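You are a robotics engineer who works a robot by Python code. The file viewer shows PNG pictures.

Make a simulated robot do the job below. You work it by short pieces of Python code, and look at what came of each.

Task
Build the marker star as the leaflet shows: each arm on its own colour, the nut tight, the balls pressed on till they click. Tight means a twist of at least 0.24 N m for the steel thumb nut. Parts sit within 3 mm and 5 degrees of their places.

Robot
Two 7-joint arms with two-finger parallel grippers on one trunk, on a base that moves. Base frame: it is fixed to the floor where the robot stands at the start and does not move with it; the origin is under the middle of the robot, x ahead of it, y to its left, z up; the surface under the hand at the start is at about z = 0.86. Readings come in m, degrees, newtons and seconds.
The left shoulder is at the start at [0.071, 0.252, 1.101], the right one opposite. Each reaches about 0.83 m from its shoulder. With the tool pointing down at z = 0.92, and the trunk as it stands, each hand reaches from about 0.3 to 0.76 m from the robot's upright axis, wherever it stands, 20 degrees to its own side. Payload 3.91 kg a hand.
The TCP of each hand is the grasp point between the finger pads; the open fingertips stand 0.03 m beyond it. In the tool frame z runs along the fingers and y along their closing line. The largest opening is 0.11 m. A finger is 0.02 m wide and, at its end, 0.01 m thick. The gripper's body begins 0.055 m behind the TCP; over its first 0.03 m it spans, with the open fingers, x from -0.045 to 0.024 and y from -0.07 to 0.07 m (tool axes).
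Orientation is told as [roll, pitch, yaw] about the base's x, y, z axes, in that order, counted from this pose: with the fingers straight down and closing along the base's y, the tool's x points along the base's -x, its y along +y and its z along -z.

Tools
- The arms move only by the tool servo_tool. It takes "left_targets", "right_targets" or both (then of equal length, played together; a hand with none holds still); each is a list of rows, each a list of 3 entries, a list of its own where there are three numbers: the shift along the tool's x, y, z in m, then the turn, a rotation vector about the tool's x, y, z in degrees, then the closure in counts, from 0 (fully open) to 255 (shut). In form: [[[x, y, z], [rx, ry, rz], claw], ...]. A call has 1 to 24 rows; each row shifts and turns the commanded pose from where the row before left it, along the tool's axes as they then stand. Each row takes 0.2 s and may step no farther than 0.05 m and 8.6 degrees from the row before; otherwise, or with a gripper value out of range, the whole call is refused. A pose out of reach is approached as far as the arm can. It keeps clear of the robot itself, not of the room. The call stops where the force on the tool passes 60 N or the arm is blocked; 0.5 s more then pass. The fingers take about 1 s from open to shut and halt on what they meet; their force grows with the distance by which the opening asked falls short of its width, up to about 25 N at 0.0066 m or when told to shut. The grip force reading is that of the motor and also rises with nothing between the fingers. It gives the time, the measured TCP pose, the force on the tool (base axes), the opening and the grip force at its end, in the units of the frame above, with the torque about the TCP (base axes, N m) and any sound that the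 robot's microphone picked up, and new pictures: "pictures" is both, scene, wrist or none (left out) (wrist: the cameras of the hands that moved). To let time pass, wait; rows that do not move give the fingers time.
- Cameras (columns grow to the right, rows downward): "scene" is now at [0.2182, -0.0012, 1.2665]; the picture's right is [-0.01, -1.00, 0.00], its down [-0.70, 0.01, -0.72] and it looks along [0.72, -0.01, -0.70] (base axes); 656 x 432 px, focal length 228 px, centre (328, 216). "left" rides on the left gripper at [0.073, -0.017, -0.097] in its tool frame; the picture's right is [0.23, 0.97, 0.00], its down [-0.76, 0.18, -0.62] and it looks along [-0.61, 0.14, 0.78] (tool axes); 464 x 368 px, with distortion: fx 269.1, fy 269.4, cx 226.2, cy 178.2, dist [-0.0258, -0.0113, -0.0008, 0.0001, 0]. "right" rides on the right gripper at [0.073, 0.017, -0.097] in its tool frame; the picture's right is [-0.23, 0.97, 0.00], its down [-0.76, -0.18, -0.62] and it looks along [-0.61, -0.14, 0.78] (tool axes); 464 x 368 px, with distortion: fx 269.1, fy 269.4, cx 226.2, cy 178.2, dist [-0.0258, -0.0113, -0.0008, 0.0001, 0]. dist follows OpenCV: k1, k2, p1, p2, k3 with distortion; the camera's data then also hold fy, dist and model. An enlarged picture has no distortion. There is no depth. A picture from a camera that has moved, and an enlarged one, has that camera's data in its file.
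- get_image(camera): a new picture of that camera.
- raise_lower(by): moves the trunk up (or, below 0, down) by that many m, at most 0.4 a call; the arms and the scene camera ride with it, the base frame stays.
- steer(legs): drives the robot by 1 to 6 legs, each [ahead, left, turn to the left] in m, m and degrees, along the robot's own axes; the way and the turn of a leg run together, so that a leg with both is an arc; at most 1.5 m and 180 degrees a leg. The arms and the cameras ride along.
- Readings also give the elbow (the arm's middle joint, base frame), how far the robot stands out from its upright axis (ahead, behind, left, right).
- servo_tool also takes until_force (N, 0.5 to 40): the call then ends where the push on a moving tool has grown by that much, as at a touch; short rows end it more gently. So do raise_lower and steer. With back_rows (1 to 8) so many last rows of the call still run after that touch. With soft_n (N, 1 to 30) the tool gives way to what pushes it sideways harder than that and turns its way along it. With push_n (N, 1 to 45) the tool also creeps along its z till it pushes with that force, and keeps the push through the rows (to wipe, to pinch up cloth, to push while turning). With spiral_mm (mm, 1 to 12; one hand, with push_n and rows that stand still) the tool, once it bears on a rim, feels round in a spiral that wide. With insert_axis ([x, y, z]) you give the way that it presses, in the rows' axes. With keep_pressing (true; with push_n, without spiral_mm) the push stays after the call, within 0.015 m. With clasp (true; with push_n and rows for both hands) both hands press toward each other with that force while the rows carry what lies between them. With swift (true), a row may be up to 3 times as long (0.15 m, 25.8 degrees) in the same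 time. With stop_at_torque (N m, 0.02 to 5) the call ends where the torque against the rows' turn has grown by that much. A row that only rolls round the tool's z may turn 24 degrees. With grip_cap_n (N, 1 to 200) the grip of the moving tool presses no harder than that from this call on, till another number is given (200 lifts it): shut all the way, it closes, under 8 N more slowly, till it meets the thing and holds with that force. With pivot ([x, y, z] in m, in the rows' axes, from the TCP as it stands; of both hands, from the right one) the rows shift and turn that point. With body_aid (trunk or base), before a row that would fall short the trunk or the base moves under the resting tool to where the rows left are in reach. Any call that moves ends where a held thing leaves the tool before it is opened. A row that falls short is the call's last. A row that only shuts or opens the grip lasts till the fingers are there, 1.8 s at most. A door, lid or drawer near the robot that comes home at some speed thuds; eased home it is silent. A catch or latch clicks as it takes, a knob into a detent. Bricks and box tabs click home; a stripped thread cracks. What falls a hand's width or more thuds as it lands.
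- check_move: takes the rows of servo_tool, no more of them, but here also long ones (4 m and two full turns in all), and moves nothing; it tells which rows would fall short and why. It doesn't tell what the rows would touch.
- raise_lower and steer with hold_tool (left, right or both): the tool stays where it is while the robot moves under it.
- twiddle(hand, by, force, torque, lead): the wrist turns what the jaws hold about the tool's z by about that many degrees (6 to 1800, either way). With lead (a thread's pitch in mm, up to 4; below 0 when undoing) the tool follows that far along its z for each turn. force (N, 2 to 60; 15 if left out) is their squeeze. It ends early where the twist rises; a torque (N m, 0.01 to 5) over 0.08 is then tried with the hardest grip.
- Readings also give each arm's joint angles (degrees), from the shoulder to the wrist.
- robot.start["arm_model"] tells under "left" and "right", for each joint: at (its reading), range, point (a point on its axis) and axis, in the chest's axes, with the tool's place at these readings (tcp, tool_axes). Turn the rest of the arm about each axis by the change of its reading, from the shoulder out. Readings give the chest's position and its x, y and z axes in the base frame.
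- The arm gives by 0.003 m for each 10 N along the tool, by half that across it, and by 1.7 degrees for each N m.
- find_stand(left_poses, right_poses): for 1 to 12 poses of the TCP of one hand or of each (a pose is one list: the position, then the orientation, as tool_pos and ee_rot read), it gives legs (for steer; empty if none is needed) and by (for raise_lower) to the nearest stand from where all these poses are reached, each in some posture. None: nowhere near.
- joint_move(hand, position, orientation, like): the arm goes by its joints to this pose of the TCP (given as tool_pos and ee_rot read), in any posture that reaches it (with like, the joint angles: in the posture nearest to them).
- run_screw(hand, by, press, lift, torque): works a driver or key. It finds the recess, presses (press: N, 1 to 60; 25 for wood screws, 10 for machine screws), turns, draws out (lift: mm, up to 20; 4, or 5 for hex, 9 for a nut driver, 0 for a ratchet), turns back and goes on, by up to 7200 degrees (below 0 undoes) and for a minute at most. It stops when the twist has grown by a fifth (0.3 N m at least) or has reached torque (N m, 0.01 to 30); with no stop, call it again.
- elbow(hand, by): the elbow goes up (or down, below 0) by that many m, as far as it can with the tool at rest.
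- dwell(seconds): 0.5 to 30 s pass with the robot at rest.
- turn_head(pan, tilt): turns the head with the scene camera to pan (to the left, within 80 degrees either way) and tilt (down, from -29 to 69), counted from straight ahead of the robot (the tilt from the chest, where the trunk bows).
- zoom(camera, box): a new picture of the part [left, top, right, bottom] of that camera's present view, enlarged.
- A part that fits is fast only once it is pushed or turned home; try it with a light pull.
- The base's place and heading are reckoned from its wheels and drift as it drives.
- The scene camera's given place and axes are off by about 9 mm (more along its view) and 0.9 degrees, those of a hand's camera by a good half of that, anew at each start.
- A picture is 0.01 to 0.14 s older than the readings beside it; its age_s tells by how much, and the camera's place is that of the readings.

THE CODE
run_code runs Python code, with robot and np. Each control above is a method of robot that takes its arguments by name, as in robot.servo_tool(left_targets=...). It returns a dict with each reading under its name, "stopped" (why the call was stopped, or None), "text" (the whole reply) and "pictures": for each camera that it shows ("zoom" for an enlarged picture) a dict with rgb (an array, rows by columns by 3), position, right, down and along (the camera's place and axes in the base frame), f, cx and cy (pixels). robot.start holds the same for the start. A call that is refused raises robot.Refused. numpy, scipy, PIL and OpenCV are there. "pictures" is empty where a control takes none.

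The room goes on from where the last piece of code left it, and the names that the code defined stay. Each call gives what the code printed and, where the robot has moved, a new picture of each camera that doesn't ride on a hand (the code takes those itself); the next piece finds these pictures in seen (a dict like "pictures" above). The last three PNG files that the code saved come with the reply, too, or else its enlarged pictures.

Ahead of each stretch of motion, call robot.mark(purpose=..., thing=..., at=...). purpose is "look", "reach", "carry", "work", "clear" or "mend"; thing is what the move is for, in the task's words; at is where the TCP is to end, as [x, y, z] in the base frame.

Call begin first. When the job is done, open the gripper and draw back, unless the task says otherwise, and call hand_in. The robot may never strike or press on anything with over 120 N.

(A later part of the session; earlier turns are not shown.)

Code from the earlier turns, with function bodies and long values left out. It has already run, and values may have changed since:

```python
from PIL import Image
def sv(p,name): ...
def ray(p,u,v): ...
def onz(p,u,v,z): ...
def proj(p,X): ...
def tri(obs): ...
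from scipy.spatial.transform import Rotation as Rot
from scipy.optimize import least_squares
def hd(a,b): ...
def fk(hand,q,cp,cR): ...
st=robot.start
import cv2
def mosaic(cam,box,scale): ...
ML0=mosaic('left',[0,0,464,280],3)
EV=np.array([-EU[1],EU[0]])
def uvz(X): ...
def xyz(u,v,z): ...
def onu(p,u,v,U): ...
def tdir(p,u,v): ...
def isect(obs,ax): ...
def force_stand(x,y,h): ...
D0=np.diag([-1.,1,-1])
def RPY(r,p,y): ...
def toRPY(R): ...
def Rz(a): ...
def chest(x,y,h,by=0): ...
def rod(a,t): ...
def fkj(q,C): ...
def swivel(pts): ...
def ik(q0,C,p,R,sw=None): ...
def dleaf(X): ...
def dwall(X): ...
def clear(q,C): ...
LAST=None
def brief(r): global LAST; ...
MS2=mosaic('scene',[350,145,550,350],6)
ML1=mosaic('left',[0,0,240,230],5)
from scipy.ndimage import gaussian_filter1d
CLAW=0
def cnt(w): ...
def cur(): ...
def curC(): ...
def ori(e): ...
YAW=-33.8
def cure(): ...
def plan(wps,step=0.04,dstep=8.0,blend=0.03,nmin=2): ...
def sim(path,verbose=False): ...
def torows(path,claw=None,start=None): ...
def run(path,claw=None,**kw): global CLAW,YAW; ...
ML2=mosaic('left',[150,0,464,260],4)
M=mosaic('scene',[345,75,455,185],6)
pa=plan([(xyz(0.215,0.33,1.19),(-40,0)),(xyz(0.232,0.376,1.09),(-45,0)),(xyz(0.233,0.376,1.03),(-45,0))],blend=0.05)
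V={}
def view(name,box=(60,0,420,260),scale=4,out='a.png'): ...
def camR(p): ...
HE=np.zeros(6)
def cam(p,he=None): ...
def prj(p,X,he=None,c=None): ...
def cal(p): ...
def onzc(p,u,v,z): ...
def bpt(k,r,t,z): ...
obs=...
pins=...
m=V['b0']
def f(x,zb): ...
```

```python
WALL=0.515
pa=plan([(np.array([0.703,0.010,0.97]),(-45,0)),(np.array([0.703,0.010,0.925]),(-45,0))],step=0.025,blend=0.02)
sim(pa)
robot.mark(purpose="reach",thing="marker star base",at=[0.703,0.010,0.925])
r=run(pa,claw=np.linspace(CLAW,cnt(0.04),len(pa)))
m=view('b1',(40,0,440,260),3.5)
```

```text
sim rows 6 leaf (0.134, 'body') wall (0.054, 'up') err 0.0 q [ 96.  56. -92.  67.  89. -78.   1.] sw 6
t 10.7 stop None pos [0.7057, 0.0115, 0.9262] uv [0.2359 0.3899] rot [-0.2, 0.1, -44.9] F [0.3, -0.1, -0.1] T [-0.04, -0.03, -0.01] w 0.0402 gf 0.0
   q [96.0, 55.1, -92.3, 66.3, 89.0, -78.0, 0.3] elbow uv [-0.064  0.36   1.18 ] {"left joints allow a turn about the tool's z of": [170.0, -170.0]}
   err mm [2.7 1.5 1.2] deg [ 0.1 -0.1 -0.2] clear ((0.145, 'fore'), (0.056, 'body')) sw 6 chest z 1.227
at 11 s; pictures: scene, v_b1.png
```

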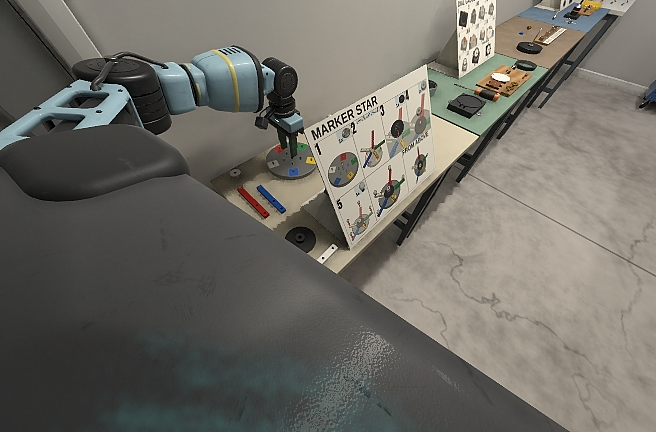

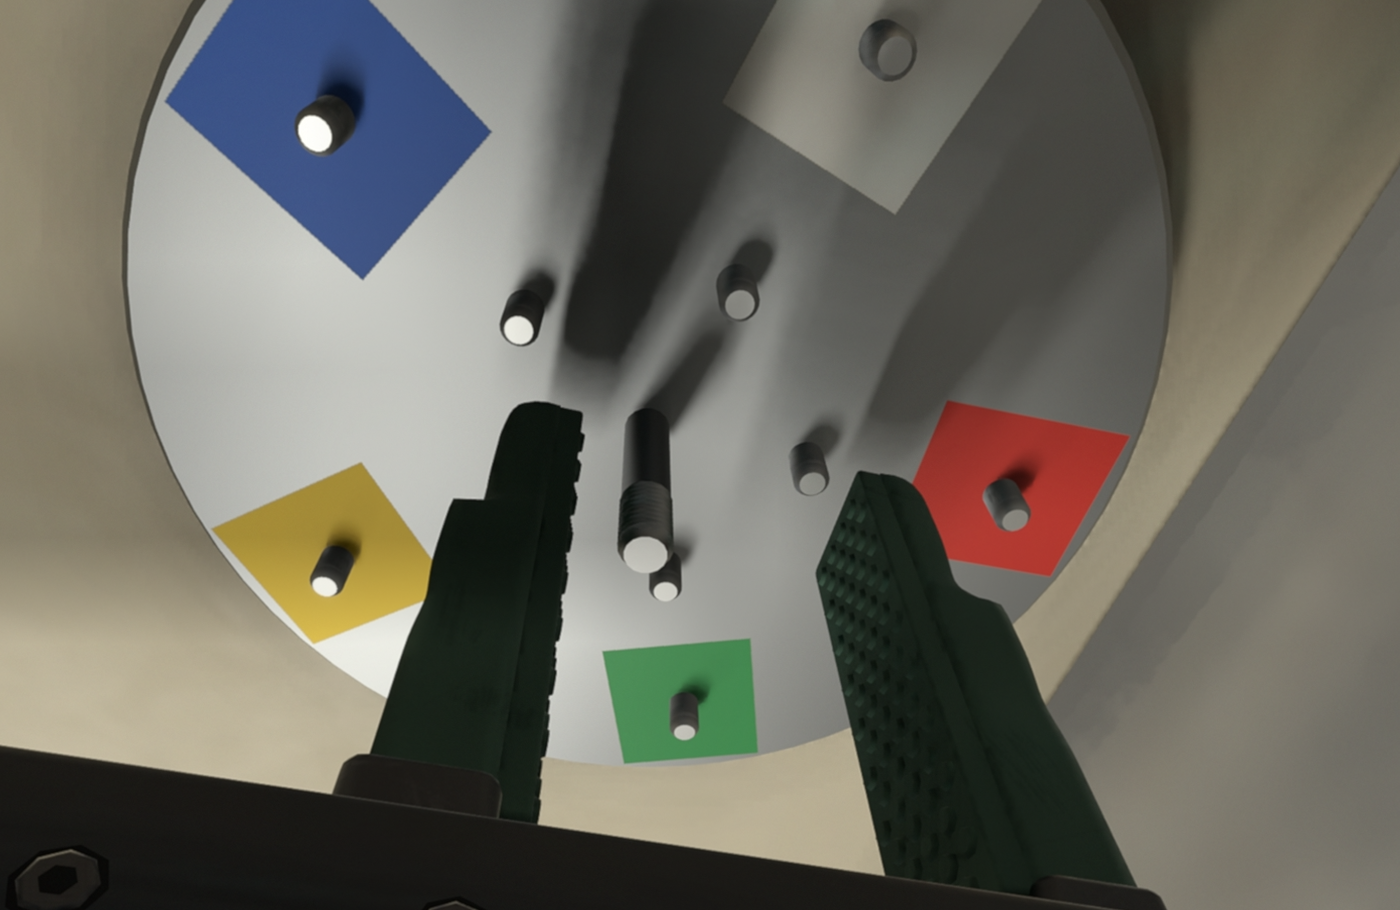

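```python
from scipy.ndimage import map_coordinates
def edge_meas(p,A,B,n=14,win=6,minc=14,lo=0.1,hi=0.9):
    """sub-pixel edge points near the projected segment A-B"""
    a,b=prj(p,np.array([A,B]));return edge_px(p,a,b,n,win,minc,lo,hi)
def edge_px(p,a,b,n=14,win=6,minc=14,lo=0.1,hi=0.9):
    a=np.array(a,float);b=np.array(b,float)
    img=p['F32'] if 'F32' in p else p.setdefault('F32',p['rgb'].astype(np.float32));H,W=img.shape[:2]
    d=(b-a)/np.linalg.norm(b-a);nn=np.array([-d[1],d[0]]);out=[];s=np.arange(-win-3,win+3.01,0.25)
    for t in np.linspace(lo,hi,n):
        c=a+(b-a)*t
        if not(win+4<c[0]<W-win-5 and win+4<c[1]<H-win-5): continue
        pts=c+s[:,None,None]*nn+np.arange(-2,3)[None,:,None]*d
        pr=np.stack([map_coordinates(img[...,k],[pts[...,1],pts[...,0]],order=1).mean(1) for k in range(3)],1)
        g=np.linalg.norm(gaussian_filter1d(pr,4,axis=0,order=1),axis=1)*4;g[:12]=0;g[-12:]=0;i=g.argmax()
        if g[i]*3<minc or i<=12 or i>=len(s)-13: continue
        o=0.5*(g[i-1]-g[i+1])/(g[i-1]-2*g[i]+g[i+1]);out.append(c+nn*(s[i]+o*0.25))
    out=np.array(out)
    if len(out)>=4:
        best=None
        for i in range(len(out)):
            for j in range(i+2,len(out)):
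                e=out[j]-out[i];e/=np.linalg.norm(e)
                if abs(e@d)<0.997: continue
                k=np.abs((out-out[i])@[-e[1],e[0]])<0.7
                if best is None or k.sum()>best.sum(): best=k
        if best is not None and best.sum()>=4: return out[best]
    return np.zeros((0,2))
BD=np.array([0.0485,0.0817,0.0151,0.0282,0.0648,0.0083,0.0376]) # r1 r2 halfw ri ro pinh studh
def bsegs(bp,bd):
    c=np.array(bp[:3]);R=Rz(bp[3]);S=[]
    for k in range(5):
        Q=c+np.array([[bd[0],-bd[2],0],[bd[1],-bd[2],0],[bd[1],bd[2],0],[bd[0],bd[2],0]])@(R@Rz(72*k)).T
        S+=[(Q[i],Q[(i+1)%4]) for i in range(4)]
    return np.array(S)
def segres(p,S,meas,c):
    P=prj(p,S.reshape(-1,3),c=c).reshape(-1,2,2);res=[]
    for i,pts in meas.items():
        a,b=P[i];d=(b-a)/np.linalg.norm(b-a);res+=list((pts-a)@[-d[1],d[0]])
    return res
def tiltc(c,about,e):
    Q=Rot.from_rotvec(np.radians(e)).as_matrix();return about+Q@(c[0]-about),Q@c[1]
def fitbase(p,bp,wins=(14,6,3),skip=(),fixz=False,pr=True):
    x=np.r_[bp,0,0];tcp=np.array(p['r']['left_tool_pos'])
    for w in wins:
        c=tiltc(cam(p),tcp,[x[4],x[5],0]);P=prj(p,bsegs(x,BD).reshape(-1,3),c=c).reshape(-1,2,2)
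        meas={i:edge_px(p,*P[i],win=w) for i in range(20) if i not in skip};meas={i:v for i,v in meas.items() if len(v)}
        s=least_squares(lambda x:segres(p,bsegs(x,BD),meas,tiltc(cam(p),tcp,[x[4],x[5],0]))+[x[4]*3,x[5]*3,(x[2]-bp[2])*(1e6 if fixz else 0)],x,loss='soft_l1',f_scale=0.5,x_scale=[1e-3]*3+[1]*3);x=s.x
    p['bm']=meas;p['bfit']=x
    if pr: print('base',x,'n',len(meas),len(s.fun),'rms',np.round(np.std(s.fun),2))
    return x[:4]
BP=fitbase(V['b0'],[0.703,0.0101,0.875,46.9])
BP1=fitbase(V['b1'],BP,wins=(25,10,4,3))
PINS={'b0':pins+[((0,2),(697,327))],'b1':[((0,0),(812,483)),((0,1),(1015,519)),((1,0),(740,304.5)),((1,1),(895,54)),((2,0),(518,330.5)),((2,1),(315,133)),((3,1),(325,586)),((4,0),(665,591)),((4,1),(684,732)),((0,2),(645,555))]}
FING=[(ML0,0.1097,1,-1,(405,308)),(ML0,0.1097,-1,-1,(404,413)),(ML0,0.1097,1,1,(1037,442)),(ML0,0.1097,-1,1,(989,525)),(ML1,0.1097,1,-1,(676,513)),(ML1,0.1097,-1,-1,(674,686)),(ML2,0.1097,1,1,(783,590)),(ML2,0.1097,-1,1,(720,699)),
(V['b0'],0.079,1,-1,(444,383)),(V['b0'],0.079,1,1,(979,497)),(V['b0'],0.079,-1,1,(927,593)),(V['b1'],0.0402,1,-1,(582,412)),(V['b1'],0.0402,1,1,(860,471)),(V['b1'],0.0402,-1,1,(816,574))]
ML0['r']=st
def toolpose(p): return np.array(p['r']['left_tool_pos']),RPY(*p['r']['left_ee_rot'])
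for p in (ML0,ML1,ML2,V['b0'],V['b1']):
    t,R=toolpose(p);print(R.T@(p['position']-t),Rot.from_matrix(R.T@camR(p)).as_rotvec(degrees=True))
MT=np.mean([toolpose(p)[1].T@(p['position']-toolpose(p)[0]) for p in (ML0,ML1,ML2,V['b0'],V['b1'])],0)
MR=Rot.from_matrix([toolpose(p)[1].T@camR(p) for p in (ML0,ML1,ML2,V['b0'],V['b1'])]).mean().as_matrix()
def toolpose(p): return np.array(p['r']['left_tool_pos']),camR(p)@MR.T
def mount(he): return MT+MR@he[:3],MR@Rot.from_rotvec(he[3:]).as_matrix()
def pinpos(bp,bd,k,i): return np.array(bp[:3])+(Rz(bp[3])@bpt(k,bd[3+i],0,bd[5]) if i<2 else np.array([0,0,bd[6]]))
def f(x):
    he=x[:6];bp=x[6:10];bd=x[10:17];a,d,zt=x[17:20];res=[]
    for j,n in enumerate(('b0','b1')):
        p=V[n];e=x[20+6*j:26+6*j];c=tiltc(cam(p,he),toolpose(p)[0],e[3:]);c=(c[0]+e[:3],c[1])
        res+=[v*1.0 for v in segres(p,bsegs(bp,bd),p['bm'],c)]+list(e[:3]/0.0002)+list(e[3:]/0.03)
        for (k,i),uv in PINS[n]: res+=list((prj(p,pinpos(bp,bd,k,i),c=c)[0]-uv)/0.7)
    for p,w,sx,sy,uv in FING: res+=list((prj(p,[sx*a,sy*(w/2+d),zt],c=mount(he))[0]-uv)/2)
    return res+list(he[:3]/0.004)+list(he[3:]/0.008)+[(zt-0.03)/0.002,d/0.001]
s=least_squares(f,np.r_[np.zeros(6),BP,BD,0.01,0,0.03,np.zeros(12)],x_scale='jac');print(s.x,np.std(s.fun));print(np.sqrt(np.diag(np.linalg.inv(s.jac.T@s.jac)))[:20]);print(np.round(s.fun[-36:],1))
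```

```text
base [ 0.703   0.0099  0.8749 46.9151 -0.0683 -0.0663] n 18 228 rms 0.18
base [ 0.7034  0.0086  0.8761 46.8949 -0.0941 -0.0541] n 19 230 rms 0.35
[ 0.0739 -0.0164 -0.0978] [-32.5867 -25.8472  73.7417]
[ 0.0757 -0.017  -0.0958] [-32.5911 -25.8598  73.604 ]
[ 0.0743 -0.0183 -0.0962] [-32.5233 -25.7621  73.762 ]
[ 0.0734 -0.0171 -0.0973] [-32.4099 -25.6982  73.6898]
[ 0.0722 -0.0197 -0.0969] [-32.5762 -25.7291  73.8446]
[-0.0076 -0.0004  0.0022 -0.0023 -0.0025  0.002   0.6994  0.0022  0.8761
 46.7307  0.0479  0.0808  0.015   0.0279  0.0639  0.0087  0.0378  0.0097
  0.001   0.0293  0.0002 -0.0005 -0.     -0.0169 -0.0146 -0.0163 -0.0002
  0.0005  0.      0.0185  0.0126  0.0127] 0.4074654102231842
[0.0002 0.0011 0.0016 0.0007 0.0013 0.0014 0.0004 0.0003 0.002  0.1016
 0.0001 0.0002 0.     0.0001 0.0002 0.0001 0.0002 0.0001 0.0003 0.0018]
[ 0.4  0.3 -0.2 -0.8  0.5 -0.2 -0.2 -0.4  0.1  0.7 -0.6 -0.1  0.5 -0.6
 -0.9  0.   0.6  0.3  0.1 -0.5  0.4  1.1 -0.3  0.1 -0.5 -0.2  0.  -0.2
 -1.9 -0.1  0.5 -0.3 -0.3  0.2 -0.3  1. ]
at 11 s; pictures: none, as the robot has not moved
```

```python
HE=s.x[:6].copy();BD=np.array([0.048,0.081,0.015,0.028,0.064,0.0087,0.0379])
NT=np.array([0.073,-0.017,-0.097])
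def readpose(r):
    p=robot.get_image(camera='left')['pictures']['left'];R2=camR(p)@MR.T;t2=p['position']-R2@NT
    t1=np.array(r['left_tool_pos']);R1=RPY(*r['left_ee_rot'])
    return (t1+t2)/2,Rot.from_matrix([R1,R2]).mean().as_matrix()
EST=readpose(LAST)
def cur(): return EST
def cure():
    r_,p_,y_=toRPY(EST[1]); y_+=360*round((YAW-y_)/360); return np.array([y_,-p_,r_])
def stamp(m,pose=None):
    t,R=EST if pose is None else pose;Rc=R@MR;m.update(position=t+R@MT,right=Rc[:,0],down=Rc[:,1],along=Rc[:,2],R=Rc,T=(t.copy(),R.copy()))
def view(name,box=(40,0,440,260),scale=3.5,save=True):
    m=mosaic('left',list(box),scale);m['r']=LAST;stamp(m);m['T0']=m['T'];V[name]=m
    if save: sv(m,f'v_{name}.png')
    return m
def after(r,target=None,wp=0.5):
    global EST
    t,R=readpose(r)
    if target is not None:
        print('   read-target mm',np.round((t-target[:3])*1000,1),'deg',np.round(Rot.from_matrix(R@ori(target[3:]).T).as_rotvec(degrees=True),2))
        if not r['stopped'] and np.linalg.norm(t-target[:3])<0.004 and wp>0:
            t=wp*target[:3]+(1-wp)*t;R=Rot.from_matrix([R,ori(target[3:])]).mean([1-wp,wp]).as_matrix()
    EST=(t,R);q=np.array(r['left_joint angles'])
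    print('   EST',t,np.round(cure(),2),'clear',clear(q,curC()),'sw',round(swivel(fkj(q,curC())[2])),'chest z',r['chest position'][2])
def run(path,claw=None,wp=0.5,**kw):
    global CLAW,YAW
    rows=torows(path,claw);k=int(np.ceil(len(rows)/24));m=int(np.ceil(len(rows)/k))
    for i in range(0,len(rows),m):
        r=robot.servo_tool(left_targets=rows[i:i+m],**kw);CLAW=rows[i:i+m][-1][2];YAW=path[min(i+m,len(rows))-1][3];brief(r)
        if r['stopped']: break
    after(r,path[-1],0 if ('push_n' in kw) else wp);return r
def grip(c,n=1,**kw):
    global CLAW
    r=robot.servo_tool(left_targets=[[[0,0,0],[0,0,0],int(c)]]*n,**kw);CLAW=int(c);brief(r);return r
def mark(purpose,thing,at): robot.mark(purpose=purpose,thing=thing,at=[float(x) for x in at[:3]])
stamp(V['b1']);V['b1']['T0']=V['b1']['T'];BP=fitbase(V['b1'],[0.6994,0.0022,0.8761,46.7],wins=(25,10,4,3));BP_START=BP.copy();print(uvz(BP[:3]))
tg=np.r_[BP[:2],BP[2]+0.046]
mark("reach","marker star base",tg)
r=run(plan([(tg,(-45,0))],step=0.01,blend=0.005),claw=cnt(0.025))
r=grip(255,3)
```

```text
base [ 0.6993  0.0029  0.8755 46.7584  0.0606  0.0368] n 19 229 rms 0.31
[0.2376 0.3794 0.8755]
t 11.6 stop None pos [0.6979, 0.0024, 0.9212] uv [0.2369 0.378 ] rot [-0.2, 0.1, -44.9] F [0.2, -1.0, 0.4] T [0.02, 0.03, -0.04] w 0.0252 gf 0.1
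   q [95.5, 54.9, -92.2, 67.7, 88.5, -77.6, 2.0] elbow uv [-0.062  0.357  1.182] {"left joints allow a turn about the tool's z of": [170.0, -170.0]}
   read-target mm [-1.6 -0.6 -0.1] deg [0.01 0.2  0.07]
   EST [0.6985 0.0026 0.9215] [-44.96  -0.07  -0.07] clear ((0.139, 'fore'), (0.064, 'fore')) sw 6 chest z 1.227
t 12.8 stop None pos [0.7004, 0.0034, 0.9226] uv [0.238  0.3805] rot [0.2, -0.3, -44.8] F [3.0, 1.2, 0.2] T [-0.04, 0.02, -0.01] w 0.0075 gf 24.7
   q [95.5, 55.1, -92.3, 68.2, 88.1, -77.2, 2.4] elbow uv [-0.064  0.355  1.18 ] {'left_mean force': [2.3, 1.16, -0.1], 'right_mean force': [0.18, 0.09, -0.06], "left joints allow a turn about the tool's z of": [170.0, -170.0]}
at 13 s; pictures: scene
```

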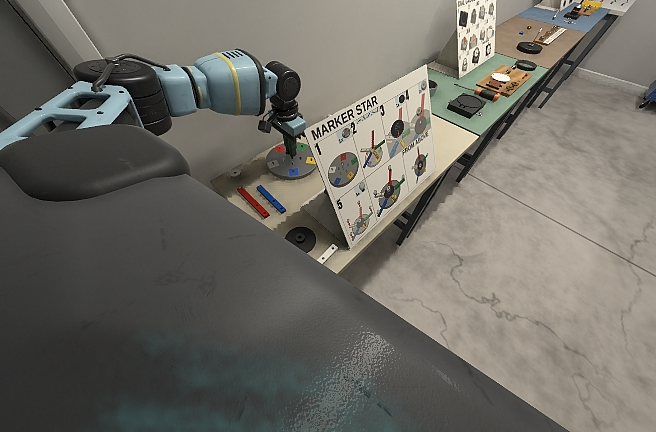

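```python
m=view('b2',save=False);fitbase(m,BP,wins=(12,5,3))
tg=EST[0]+np.r_[-0.044*EV,0]
mark("work","marker star base",tg)
r=run(plan([(tg,(-45,0))],step=0.005,blend=0.002),until_force=35)
m=view('b3');d=EST[0]-V['b2']['T'][0];BPn=fitbase(m,BP+np.r_[d,0],wins=(25,10,4,3));print(np.linalg.norm(BPn[:2]-BP[:2]),uvz(BPn[:3]))
```

```text
base [ 0.6983  0.0028  0.8759 46.6648  0.0336 -0.3475] n 15 193 rms 0.39
t 15.1 stop None pos [0.6727, -0.0214, 0.9223] uv [0.2361 0.3433] rot [0.2, -0.3, -44.6] F [9.9, 10.5, 2.6] T [0.14, 0.0, 0.01] w 0.0075 gf 25.0
   q [96.5, 55.5, -94.0, 75.7, 87.2, -76.8, 9.9] elbow uv [-0.065  0.36   1.182] {"left joints allow a turn about the tool's z of": [180.0, -160.0]}
   read-target mm [5.2 7.3 0.8] deg [-0.04 -0.37  0.35]
   EST [ 0.6725 -0.0211  0.9223] [-44.65   0.29   0.23] clear ((0.116, 'fore'), (0.062, 'up')) sw 6 chest z 1.2253
base [ 0.6722 -0.0208  0.8767 46.415   0.0748  0.0418] n 15 189 rms 0.39
0.036015657927155 [0.2353 0.3434 0.8767]
at 15 s; pictures: scene, v_b3.png
```

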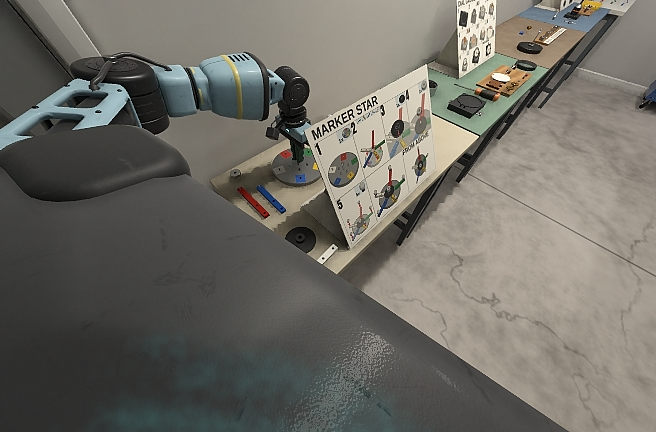

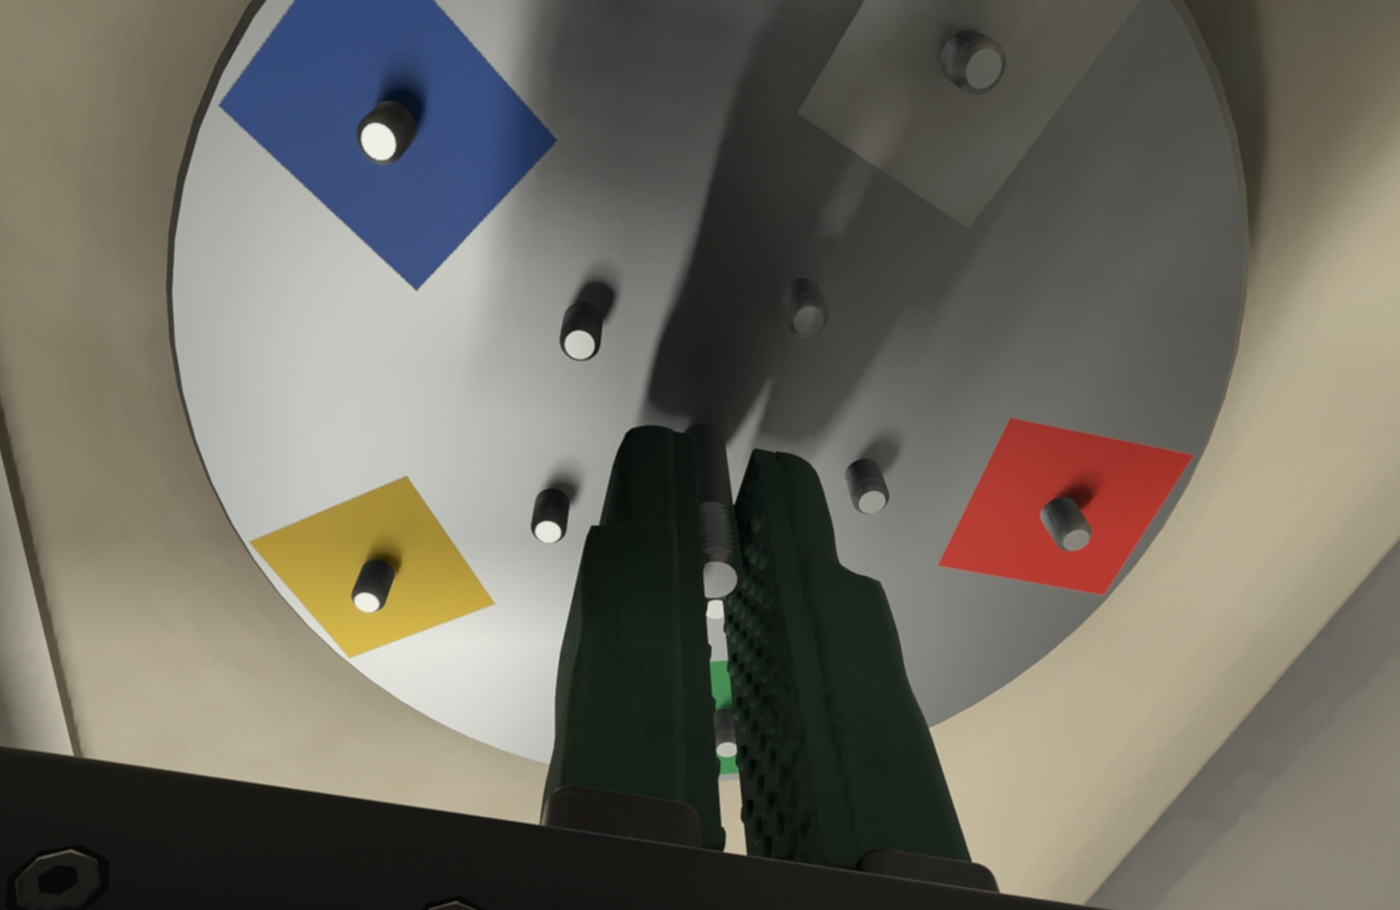

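```python
cmd=tg.copy();EST=(cmd,ori((-45,0)))
tg=cmd+np.r_[-0.007*EV,0]
mark("work","marker star base",tg)
r=run(plan([(tg,(-45,0))],step=0.005,blend=0.001))
m=view('b4',save=False);BP=fitbase(m,BPn+np.r_[-0.007*EV,0,0],wins=(25,10,4,3));print(np.linalg.norm(BP_START[:2]-BP[:2]),uvz(BP[:3]))
CMD=tg.copy()
# register the older pictures to the present frame by the base's patches at its first place
def regcam(p,pts,prior=(0.01,0.02),he=None):
    c0=cam(p,np.zeros(6) if he is None else he)
    def g(x): return c0[0]+x[:3],Rot.from_rotvec(x[3:]).as_matrix()@c0[1]
    s=least_squares(lambda x:np.r_[np.concatenate([prj(p,X,c=g(x))[0]-uv for X,uv in pts]),x[:3]/prior[0],x[3:]/prior[1]],np.zeros(6))
    t,R=g(s.x);o={k:p[k] for k in('f','cx','cy','rgb')};o.update(position=t,right=R[:,0],down=R[:,1],along=R[:,2]);print(s.x,np.std(s.fun));return o
def bc(k,i,s_,bp=BP_START): return bp[:3]+Rz(bp[3])@bpt(k,BD[i],s_*BD[2],0)
cL1=regcam(ML1,[(bc(0,1,1),(650,903)),(bc(0,1,-1),(599,935)),(bc(2,1,1),(344,566)),(bc(2,1,-1),(438,571)),(bc(3,1,-1),(214,673)),(bc(3,1,1),(216,742)),(bc(1,1,-1),(680,760))],prior=(0.005,0.005),he=HE)
ZT=0.869
extra=[(onz(cL1,602,150.5,ZT),(306,558.5)),(onz(cL1,441,177,ZT),(417.5,583)),(onz(cL1,695,269.5,ZT),(277,488))]
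cS2=regcam(MS2,[(bc(0,1,1),(493,175)),(bc(0,1,-1),(546,170)),(bc(0,0,1),(522,222)),(bc(0,0,-1),(575,216)),(bc(2,1,1),(606,423)),(bc(2,1,-1),(538,400)),(bc(2,0,-1),(549,350)),(bc(3,1,-1),(746,400)),(bc(3,1,1),(771,361)),(bc(3,0,-1),(677,361)),(bc(1,1,-1),(423,251)),(bc(1,0,1),(501,303))]+extra)
for n,uv,z in [('wh1',(677,1041),ZT),('wh2',(585,1069),ZT),('wpost',(468,1103),ZT),('disc',(481,838),0.878),('leafb',(797,1121),0.859),('foot',(537,624),0.861),('rib',(731,612),0.861),('nut',(219,230.5),0.871),('rh1',(306,558.5),ZT),('rh2',(277,488),ZT),('bh1',(417.5,583),ZT),('bh2',(386,511),ZT),('yh1',(886,239),ZT),('yh2',(863,188),ZT),('gh1',(955,295),ZT),('gh2',(1000,352),ZT),('tc',(62,212),0.859)]:
    X=onz(cS2,*uv,z);print(n,X,uvz(X))
X,res=tri([(cS2,1067,289),(cal(ML2),1008,313)]);print('leaf top',uvz(X),res)
print('yh1',tri([(cS2,886,239),(cal(ML2),667,794),(cal(V['b0']),614,723)]),'bh2',tri([(cL1,539,295),(cal(ML2),955,47)]))
```

```text
t 15.9 stop None pos [0.6665, -0.0273, 0.9215] uv [0.2359 0.3348] rot [0.3, -0.3, -44.9] F [10.4, 10.4, 0.1] T [0.03, 0.01, -0.04] w 0.0075 gf 24.6
   q [96.5, 55.5, -93.9, 77.2, 86.7, -76.9, 11.5] elbow uv [-0.064  0.361  1.183] {"left joints allow a turn about the tool's z of": [180.0, -160.0]}
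   read-target mm [3.5 6.6 0.5] deg [-0.06 -0.42  0.23]
   EST [ 0.6658 -0.0267  0.922 ] [-44.77   0.34   0.26] clear ((0.11, 'fore'), (0.062, 'fore')) sw 6 chest z 1.2252
base [ 0.6655 -0.0264  0.8765 46.198   0.0966  0.0474] n 15 188 rms 0.39
0.04475315036884963 [0.2346 0.3347 0.8765]
[-0.0018  0.0009 -0.0011  0.0006 -0.0006  0.0056] 0.6530746263822871
[ 0.0035  0.001  -0.0025 -0.0155 -0.0105  0.0091] 0.63029305808784
wh1 [ 0.3801 -0.1344  0.869 ] [0.1106 0.0559 0.869 ]
wh2 [ 0.3523 -0.111   0.869 ] [0.0745 0.0526 0.869 ]
wpost [ 0.3185 -0.082   0.869 ] [0.03   0.0489 0.869 ]
disc [ 0.4038 -0.0504  0.878 ] [0.0676 0.1319 0.878 ]
leafb [ 0.3833 -0.1797  0.859 ] [0.145  0.0263 0.859 ]
foot [ 0.5153 -0.0394  0.861 ] [0.1382 0.2188 0.861 ]
rib [ 0.57   -0.1051  0.861 ] [0.2233 0.2115 0.861 ]
nut [0.6291 0.1711 0.871 ] [0.0686 0.4478 0.871 ]
rh1 [0.4812 0.0537 0.869 ] [0.048 0.26  0.869]
rh2 [0.5066 0.0795 0.869 ] [0.0475 0.2962 0.869 ]
bh1 [0.4982 0.0101 0.869 ] [0.091  0.2415 0.869 ]
bh2 [0.524  0.0354 0.869 ] [0.0912 0.2776 0.869 ]
yh1 [ 0.8298 -0.1077  0.869 ] [0.408  0.3943 0.869 ]
yh2 [ 0.8615 -0.0895  0.869 ] [0.4173 0.4296 0.869 ]
gh1 [ 0.8102 -0.1444  0.869 ] [0.4203 0.3545 0.869 ]
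gh2 [ 0.7841 -0.1696  0.869 ] [0.4198 0.3183 0.869 ]
tc [0.6037 0.2465 0.859 ] [-0.0028  0.4828  0.859 ]
leaf top [0.1398 0.1766 1.1255] [0.2 0.2]
yh1 (array([ 0.8311, -0.108 ,  0.8684]), array([0.3, 0.6, 0.3])) bh2 (array([0.524 , 0.0353, 0.8686]), array([0.1, 0.1]))
at 16 s; pictures: scene, 219_zoom.png, 220_zoom.png, 221_zoom.png
```

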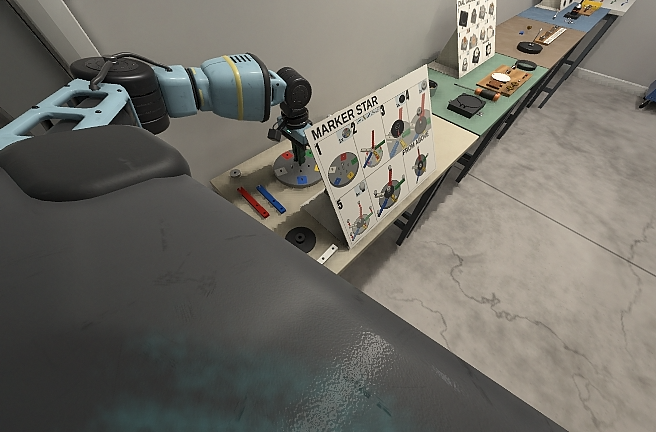

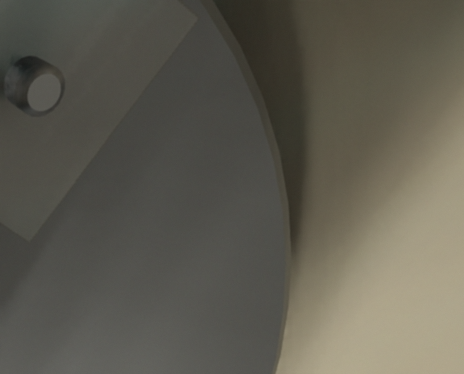

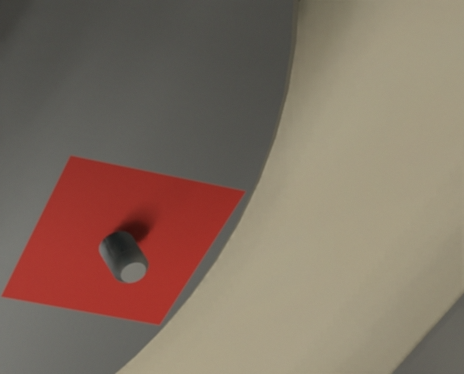

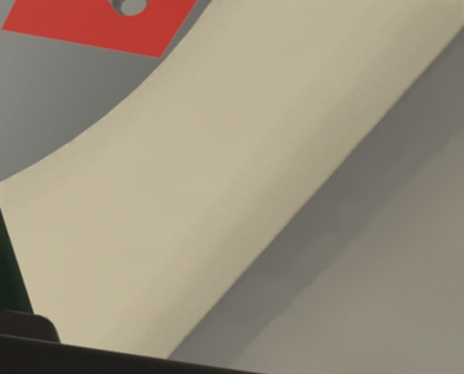

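```python
WALL=0.505
def dleaf(X):
    u,v,z=uvz(X);a=np.array([0.026,0.859]);b=np.array([0.18,1.127]);q=np.array([v,z]);t=np.clip((q-a)@(b-a)/((b-a)@(b-a)),0,1)
    return np.hypot(np.linalg.norm(q-a-t*(b-a)),max(0.139-u,0,u-0.56))
EST=(CMD,ori((-45,0)))
p0=np.r_[BP[:2],0.9215]
mark("clear","marker star base",p0)
r=run(plan([(p0,(-45,0))],step=0.004,blend=0.001,nmin=3),claw=cnt(0.042))
m=view('b5',save=False);BP=fitbase(m,BP,wins=(15,6,3))
hov=np.array([0.3523,-0.111,0.935])
pa=plan([(np.r_[BP[:2],0.985],(-45,0)),(xyz(0.05,0.29,0.985),(-44,0)),(xyz(0.055,0.06,0.975),(-41,0)),(hov,(-40.4,0))],blend=0.035)
res=sim(pa);txt=robot.check_move(left_targets=torows(pa))['text'];print(txt)
if res[0]>0.008 and res[1]>0.01 and 'every' in txt:
    mark("reach","white arm",hov-[0,0,0.044]);r=run(pa);m=view('w0')
```

```text
t 17.0 stop None pos [0.6648, -0.0286, 0.9231] uv [0.2357 0.3327] rot [0.3, -0.4, -45.2] F [0.5, 1.1, 0.6] T [0.03, 0.01, 0.01] w 0.0415 gf 0.1
   q [96.4, 55.6, -93.8, 77.4, 86.7, -76.9, 11.0] elbow uv [-0.066  0.358  1.184] {"left joints allow a turn about the tool's z of": [180.0, -160.0]}
   read-target mm [-0.7 -0.9  2. ] deg [-0.09 -0.47 -0.17]
   EST [ 0.6651 -0.0268  0.9225] [-45.08   0.2    0.14] clear ((0.103, 'fore'), (0.062, 'fore')) sw 6 chest z 1.2261
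base [ 0.6662 -0.0263  0.8764 46.3945  0.0337 -0.1546] n 17 221 rms 0.33
sim rows 15 leaf (0.027, 'body') wall (0.023, 'up') err 0.0 q [ 94.  49. -97. 133.  73. -84.  79.] sw 0
every row is in reach
t 20.4 stop None pos [0.3514, -0.1112, 0.9338] uv [0.0739 0.0518] rot [-0.1, 0.2, -40.4] F [0.3, -0.2, 0.4] T [0.01, 0.03, 0.04] w 0.0415 gf 0.0
   q [94.2, 48.7, -97.2, 133.2, 73.1, -83.7, 79.3] elbow uv [-0.036  0.34   1.169] {"left joints allow a turn about the tool's z of": [260.0, -90.0]}
   read-target mm [-0.9 -0.6 -1.3] deg [0.   0.23 0.01]
   EST [ 0.3518 -0.1113  0.9344] [-40.39  -0.09  -0.07] clear ((0.026, 'body'), (0.086, 'up')) sw 0 chest z 1.2259
at 20 s; pictures: scene, v_w0.png
```

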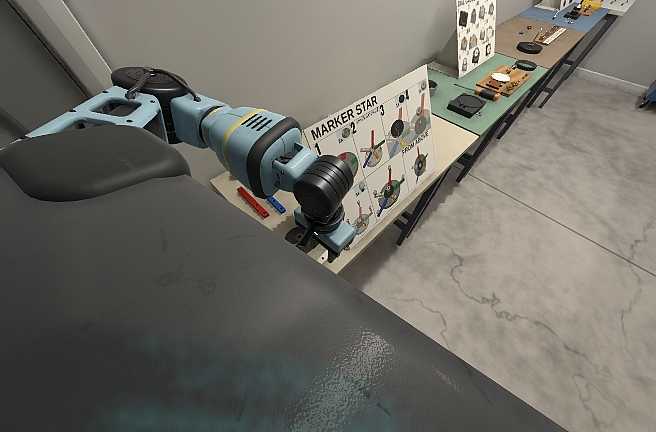

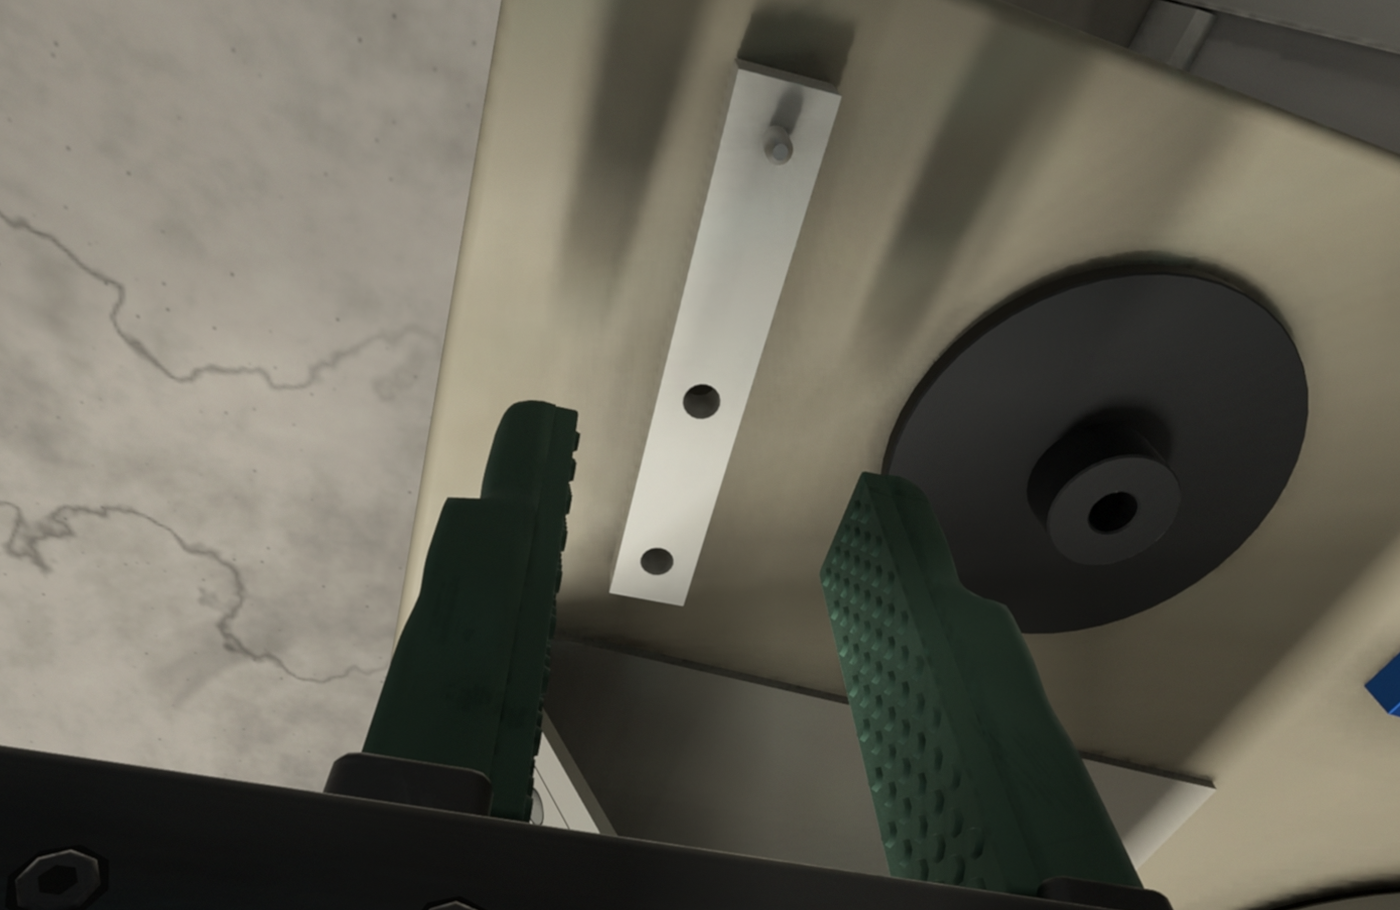

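```python
def edge_at(p,C,N,win,minc=10):
    img=p['F32'] if 'F32' in p else p.setdefault('F32',p['rgb'].astype(np.float32));H,W=img.shape[:2];s=np.arange(-win-3,win+3.01,0.25);out=np.full((len(C),2),np.nan)
    for j,(c,nn) in enumerate(zip(C,N)):
        if not(win+4<c[0]<W-win-5 and win+4<c[1]<H-win-5): continue
        d=np.array([-nn[1],nn[0]]);pts=c+s[:,None,None]*nn+np.arange(-1,2)[None,:,None]*d
        pr=np.stack([map_coordinates(img[...,k],[pts[...,1],pts[...,0]],order=1).mean(1) for k in range(3)],1)
        g=np.linalg.norm(gaussian_filter1d(pr,4,axis=0,order=1),axis=1)*4;g[:12]=0;g[-12:]=0;i=g.argmax()
        if g[i]*3<minc or i<=12 or i>=len(s)-13: continue
        o=0.5*(g[i-1]-g[i+1])/(g[i-1]-2*g[i]+g[i+1]);out[j]=c+nn*(s[i]+o*0.25)
    return out
def circ(c,r,n=24,a0=0,a1=360):
    a=np.radians(np.linspace(a0,a1,n,endpoint=(a1-a0)<360));return np.array(c)+r*np.c_[np.cos(a),np.sin(a),0*a],np.c_[-np.sin(a),np.cos(a),0*a]
def line(a,b,n):
    a=np.array(a,float);b=np.array(b,float);t=np.linspace(0.08,0.92,n)[:,None];return a+(b-a)*t,np.tile((b-a)/np.linalg.norm(b-a),(n,1))
def cat(L): return np.vstack([l[0] for l in L]),np.vstack([l[1] for l in L])
def hidden(p,X,pad=0.0):
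    t,R=p['T'];c=R.T@(cam(p)[0]-t);Xt=(X-t)@R;w=p['r']['left_grip_width']/2
    S=Xt[:,None,:]+(c-Xt)[:,None,:]*np.linspace(0,0.8,120)[None,:,None]
    hw=0.0105+np.clip((0.03-S[...,2])*0.05,0,1)+pad;th=np.where(S[...,2]<0.008,0.02,0.014)
    return ((np.abs(S[...,0])<hw)&(np.abs(S[...,1])>w-0.0008-pad)&(np.abs(S[...,1])<w+th+pad)&(S[...,2]<0.0305+pad)).any(1)
def fitmodel(p,model,x0,sig,wins=(10,5,3),minc=10,draw=None,extra=None):
    x0=np.array(x0,float);sig=np.array(sig,float);x=x0.copy();c=cam(p)
    for w in wins:
        X,T=model(x);C=prj(p,X,c=c);D=prj(p,X+T*1e-4,c=c)-C;D/=np.linalg.norm(D,axis=1)[:,None];N=np.c_[-D[:,1],D[:,0]]
        E=edge_at(p,C,N,w,minc);ok=~np.isnan(E[:,0])&~hidden(p,X)
        def f(y):
            e=((prj(p,model(x0+y*sig)[0],c=c)-E)*N).sum(1)[ok]/0.5;k=max(1.0,w/3)
            e=np.sign(e)*k*np.sqrt(np.log1p((e/k)**2))
            return np.r_[e,y,[] if extra is None else extra(x0+y*sig)]
        s=least_squares(f,(x-x0)/sig);x=x0+s.x*sig
    e=((prj(p,model(x)[0],c=c)-E)*N).sum(1)[ok];sd=np.sqrt(np.diag(np.linalg.inv(s.jac.T@s.jac)))*sig
    print('fit',np.round(x,5).tolist(),'\n  sd',np.round(sd,5).tolist(),'in',int((np.abs(e)<1).sum()),'/',int(ok.sum()),'/',len(ok),'med',np.round(np.median(np.abs(e)),2))
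    if draw:
        im=p['rgb'].copy()
        for q,o in zip(prj(p,model(x)[0],c=c),ok): cv2.circle(im,(int(round(q[0])),int(round(q[1]))),1,(255,0,255) if o else (0,255,255),-1)
        Image.fromarray(im).save(draw)
    return x
# bar: x,y,z of hole 1 (top face), heading to post, pitch (post end up), roll, width, inner end, outer end, hole radius
def barR(x): return Rot.from_euler('xyz',[x[5],-x[4],x[3]],degrees=True).as_matrix()
def barm(x):
    w,e0,e1,rh=x[6]/2,x[7],x[8],x[9]
    X,T=cat([circ([0,0,0],rh),circ([0.036,0,0],rh),line([-e0,w,0],[e1,w,0],30),line([-e0,-w,0],[e1,-w,0],30),line([-e0,-w,0],[-e0,w,0],8),line([e1,-w,0],[e1,w,0],8)])
    R=barR(x);return x[:3]+X@R.T,T@R.T
m=V['w0'];a=onzc(m,657,561,ZT);b=onzc(m,702,401,ZT);print(a,b,np.linalg.norm(a-b))
BW=fitmodel(m,barm,[*a,hd(a,b),0,0,0.016,0.009,0.088,0.0035],[.005,.005,.005,2,.1,.1,.002,.003,.005,.001],wins=(16,8,4,3),draw='a.png')
print('post',barR(BW).T@(onzc(m,780,152,BW[2]+0.009)-BW[:3]), 'bottom corner', [barR(BW).T@(onzc(m,738,59,BW[2]-h)-BW[:3]) for h in (0.008,0.01,0.012)])
print('foot',uvz(onzc(m,1215,786,0.861)),uvz(onzc(m,580,641,0.861)))
print('disc',tri([(cal(m),1113,512.5),(cS2,481,838)]))
```

```text
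[ 0.3811 -0.1346  0.869 ] [ 0.3532 -0.111   0.869 ] 0.036542257940024796
fit [0.37972, -0.13402, 0.87114, 139.84989, -0.01238, 0.00309, 0.01594, 0.00999, 0.08796, 0.00333] 
  sd [0.00013, 6e-05, 0.00023, 0.02812, 0.09775, 0.09887, 4e-05, 6e-05, 0.0001, 2e-05] in 124 / 124 / 124 med 0.06
post [0.0802 0.0001 0.009 ] bottom corner [array([ 0.0881,  0.0075, -0.008 ]), array([ 0.0879,  0.0073, -0.01  ]), array([ 0.0877,  0.007 , -0.012 ])]
foot [0.14   0.2213 0.861 ] [0.1437 0.0482 0.861 ]
disc (array([ 0.4041, -0.0506,  0.8784]), array([0.5, 0.5]))
at 20 s; pictures: a.png
```

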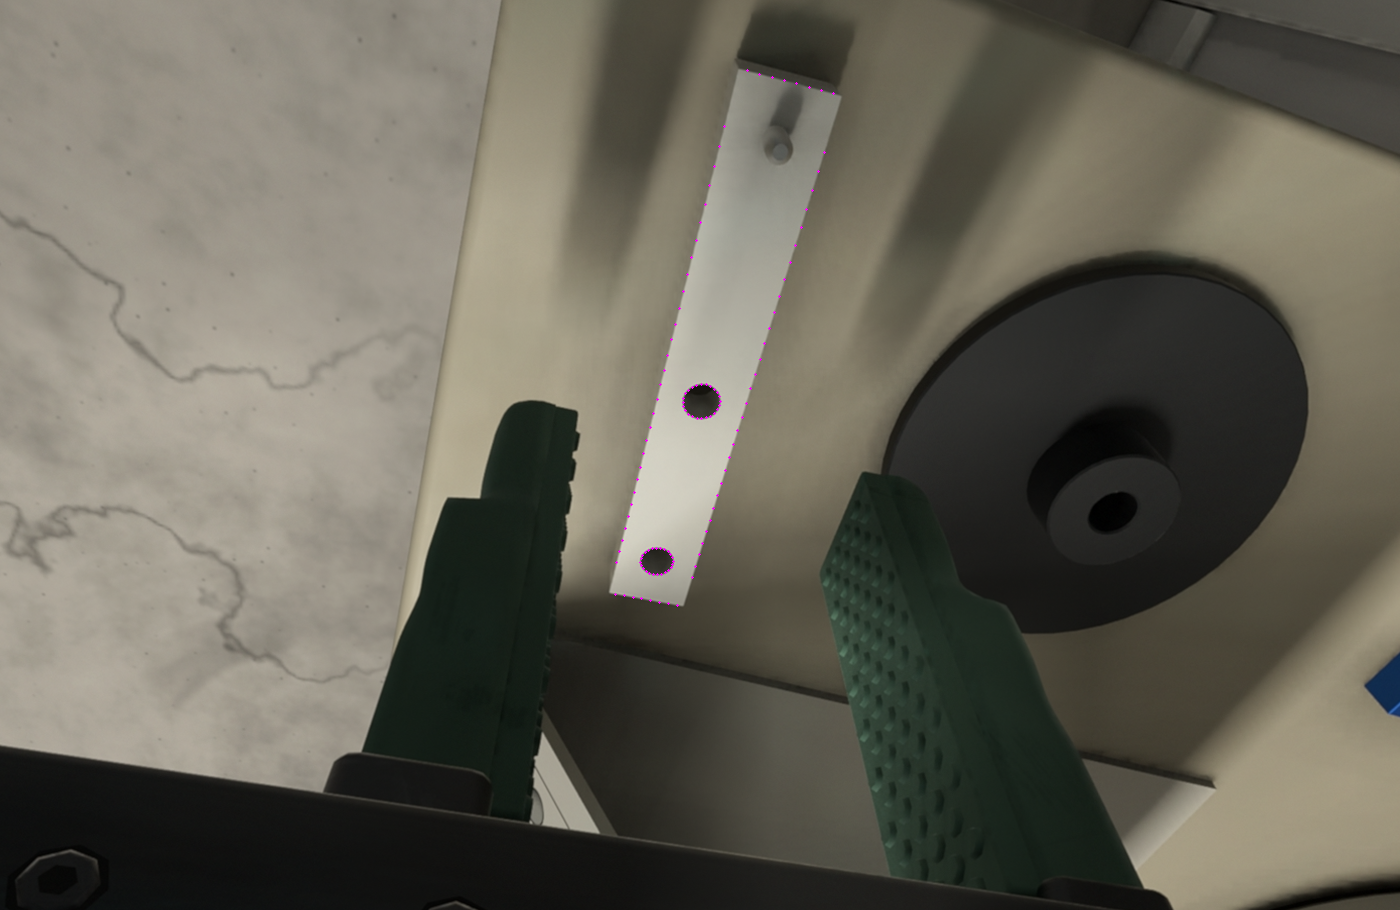

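```python
def pickbar(B,name,s,yaw):
    tg=B[:3]+Rz(B[3])@[s,0,0]+[0,0,0.0212]
    mark("reach",name,tg)
    r=run(plan([(tg+[0,0,0.015],(yaw,0)),(tg,(yaw,0))],step=0.014,blend=0.012))
    if r['stopped'] or r['left_force'][2]>4: print('contact!');return r
    r=grip(255,2);after(r,np.r_[EST[0],cure()],0.65);return r
def inhand(m,B,draw='a.png',wins=(14,7,4,3)):
    x=fitmodel(m,barm,B,[.003,.003,.003,1.5,1,.2,1e-5,2e-5,2e-5,2e-5],wins=wins,draw=draw)
    t,R=m['T'];G=(R.T@(x[:3]-t),R.T@barR(x));print('in hand',G[0],np.round(Rot.from_matrix(D0@G[1]).as_euler('xyz',degrees=True),2));return x,G
BW[6:]=[0.016,0.010,0.088,0.00332];BW[2]=0.8708
r=pickbar(BW,"white arm",0.034,BW[3]-180)
m=view('w1');x,G=inhand(m,BW)
```

```text
t 21.6 stop None pos [0.3548, -0.1126, 0.8922] uv [0.0773 0.0532] rot [-0.1, 0.1, -40.4] F [-0.4, -0.1, 0.7] T [-0.01, 0.0, 0.03] w 0.0415 gf 0.1
   q [90.2, 47.7, -100.8, 129.6, 67.1, -79.8, 78.3] elbow uv [-0.037  0.333  1.146] {"left joints allow a turn about the tool's z of": [260.0, -100.0]}
   read-target mm [ 0.4 -0.3  0.3] deg [-0.02  0.16 -0.25]
   EST [ 0.3539 -0.1122  0.8922] [-40.28  -0.06  -0.06] clear ((0.024, 'body'), (0.09, 'up')) sw 2 chest z 1.2263
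t 22.6 stop None pos [0.3549, -0.1128, 0.8924] uv [0.0775 0.0532] rot [0.1, -0.2, -40.1] F [0.3, 0.7, -0.4] T [-0.03, 0.0, 0.0] w 0.0152 gf 25.1
   q [90.2, 47.7, -100.8, 129.8, 66.6, -80.0, 79.0] elbow uv [-0.034  0.337  1.145] {'left_mean force': [0.01, 0.26, -0.13], 'right_mean force': [-0.13, 0.11, -0.49], "left joints allow a turn about the tool's z of": [260.0, -100.0]}
   read-target mm [ 1.1 -0.7 -0. ] deg [-0.07 -0.28  0.17]
   EST [ 0.3543 -0.1125  0.8921] [-40.22   0.03  -0.01] clear ((0.024, 'body'), (0.09, 'up')) sw 1 chest z 1.2263
fit [0.3773, -0.13306, 0.87231, 140.95442, 5.04609, -0.09292, 0.016, 0.01, 0.088, 0.00333] 
  sd [7e-05, 7e-05, 0.00016, 0.07039, 0.26157, 0.19825, 1e-05, 2e-05, 2e-05, 2e-05] in 41 / 67 / 124 med 0.56
in hand [-0.0309 -0.0009  0.0199] [  -0.11   -5.08 -178.83]
at 23 s; pictures: scene, v_w1.png, a.png
```

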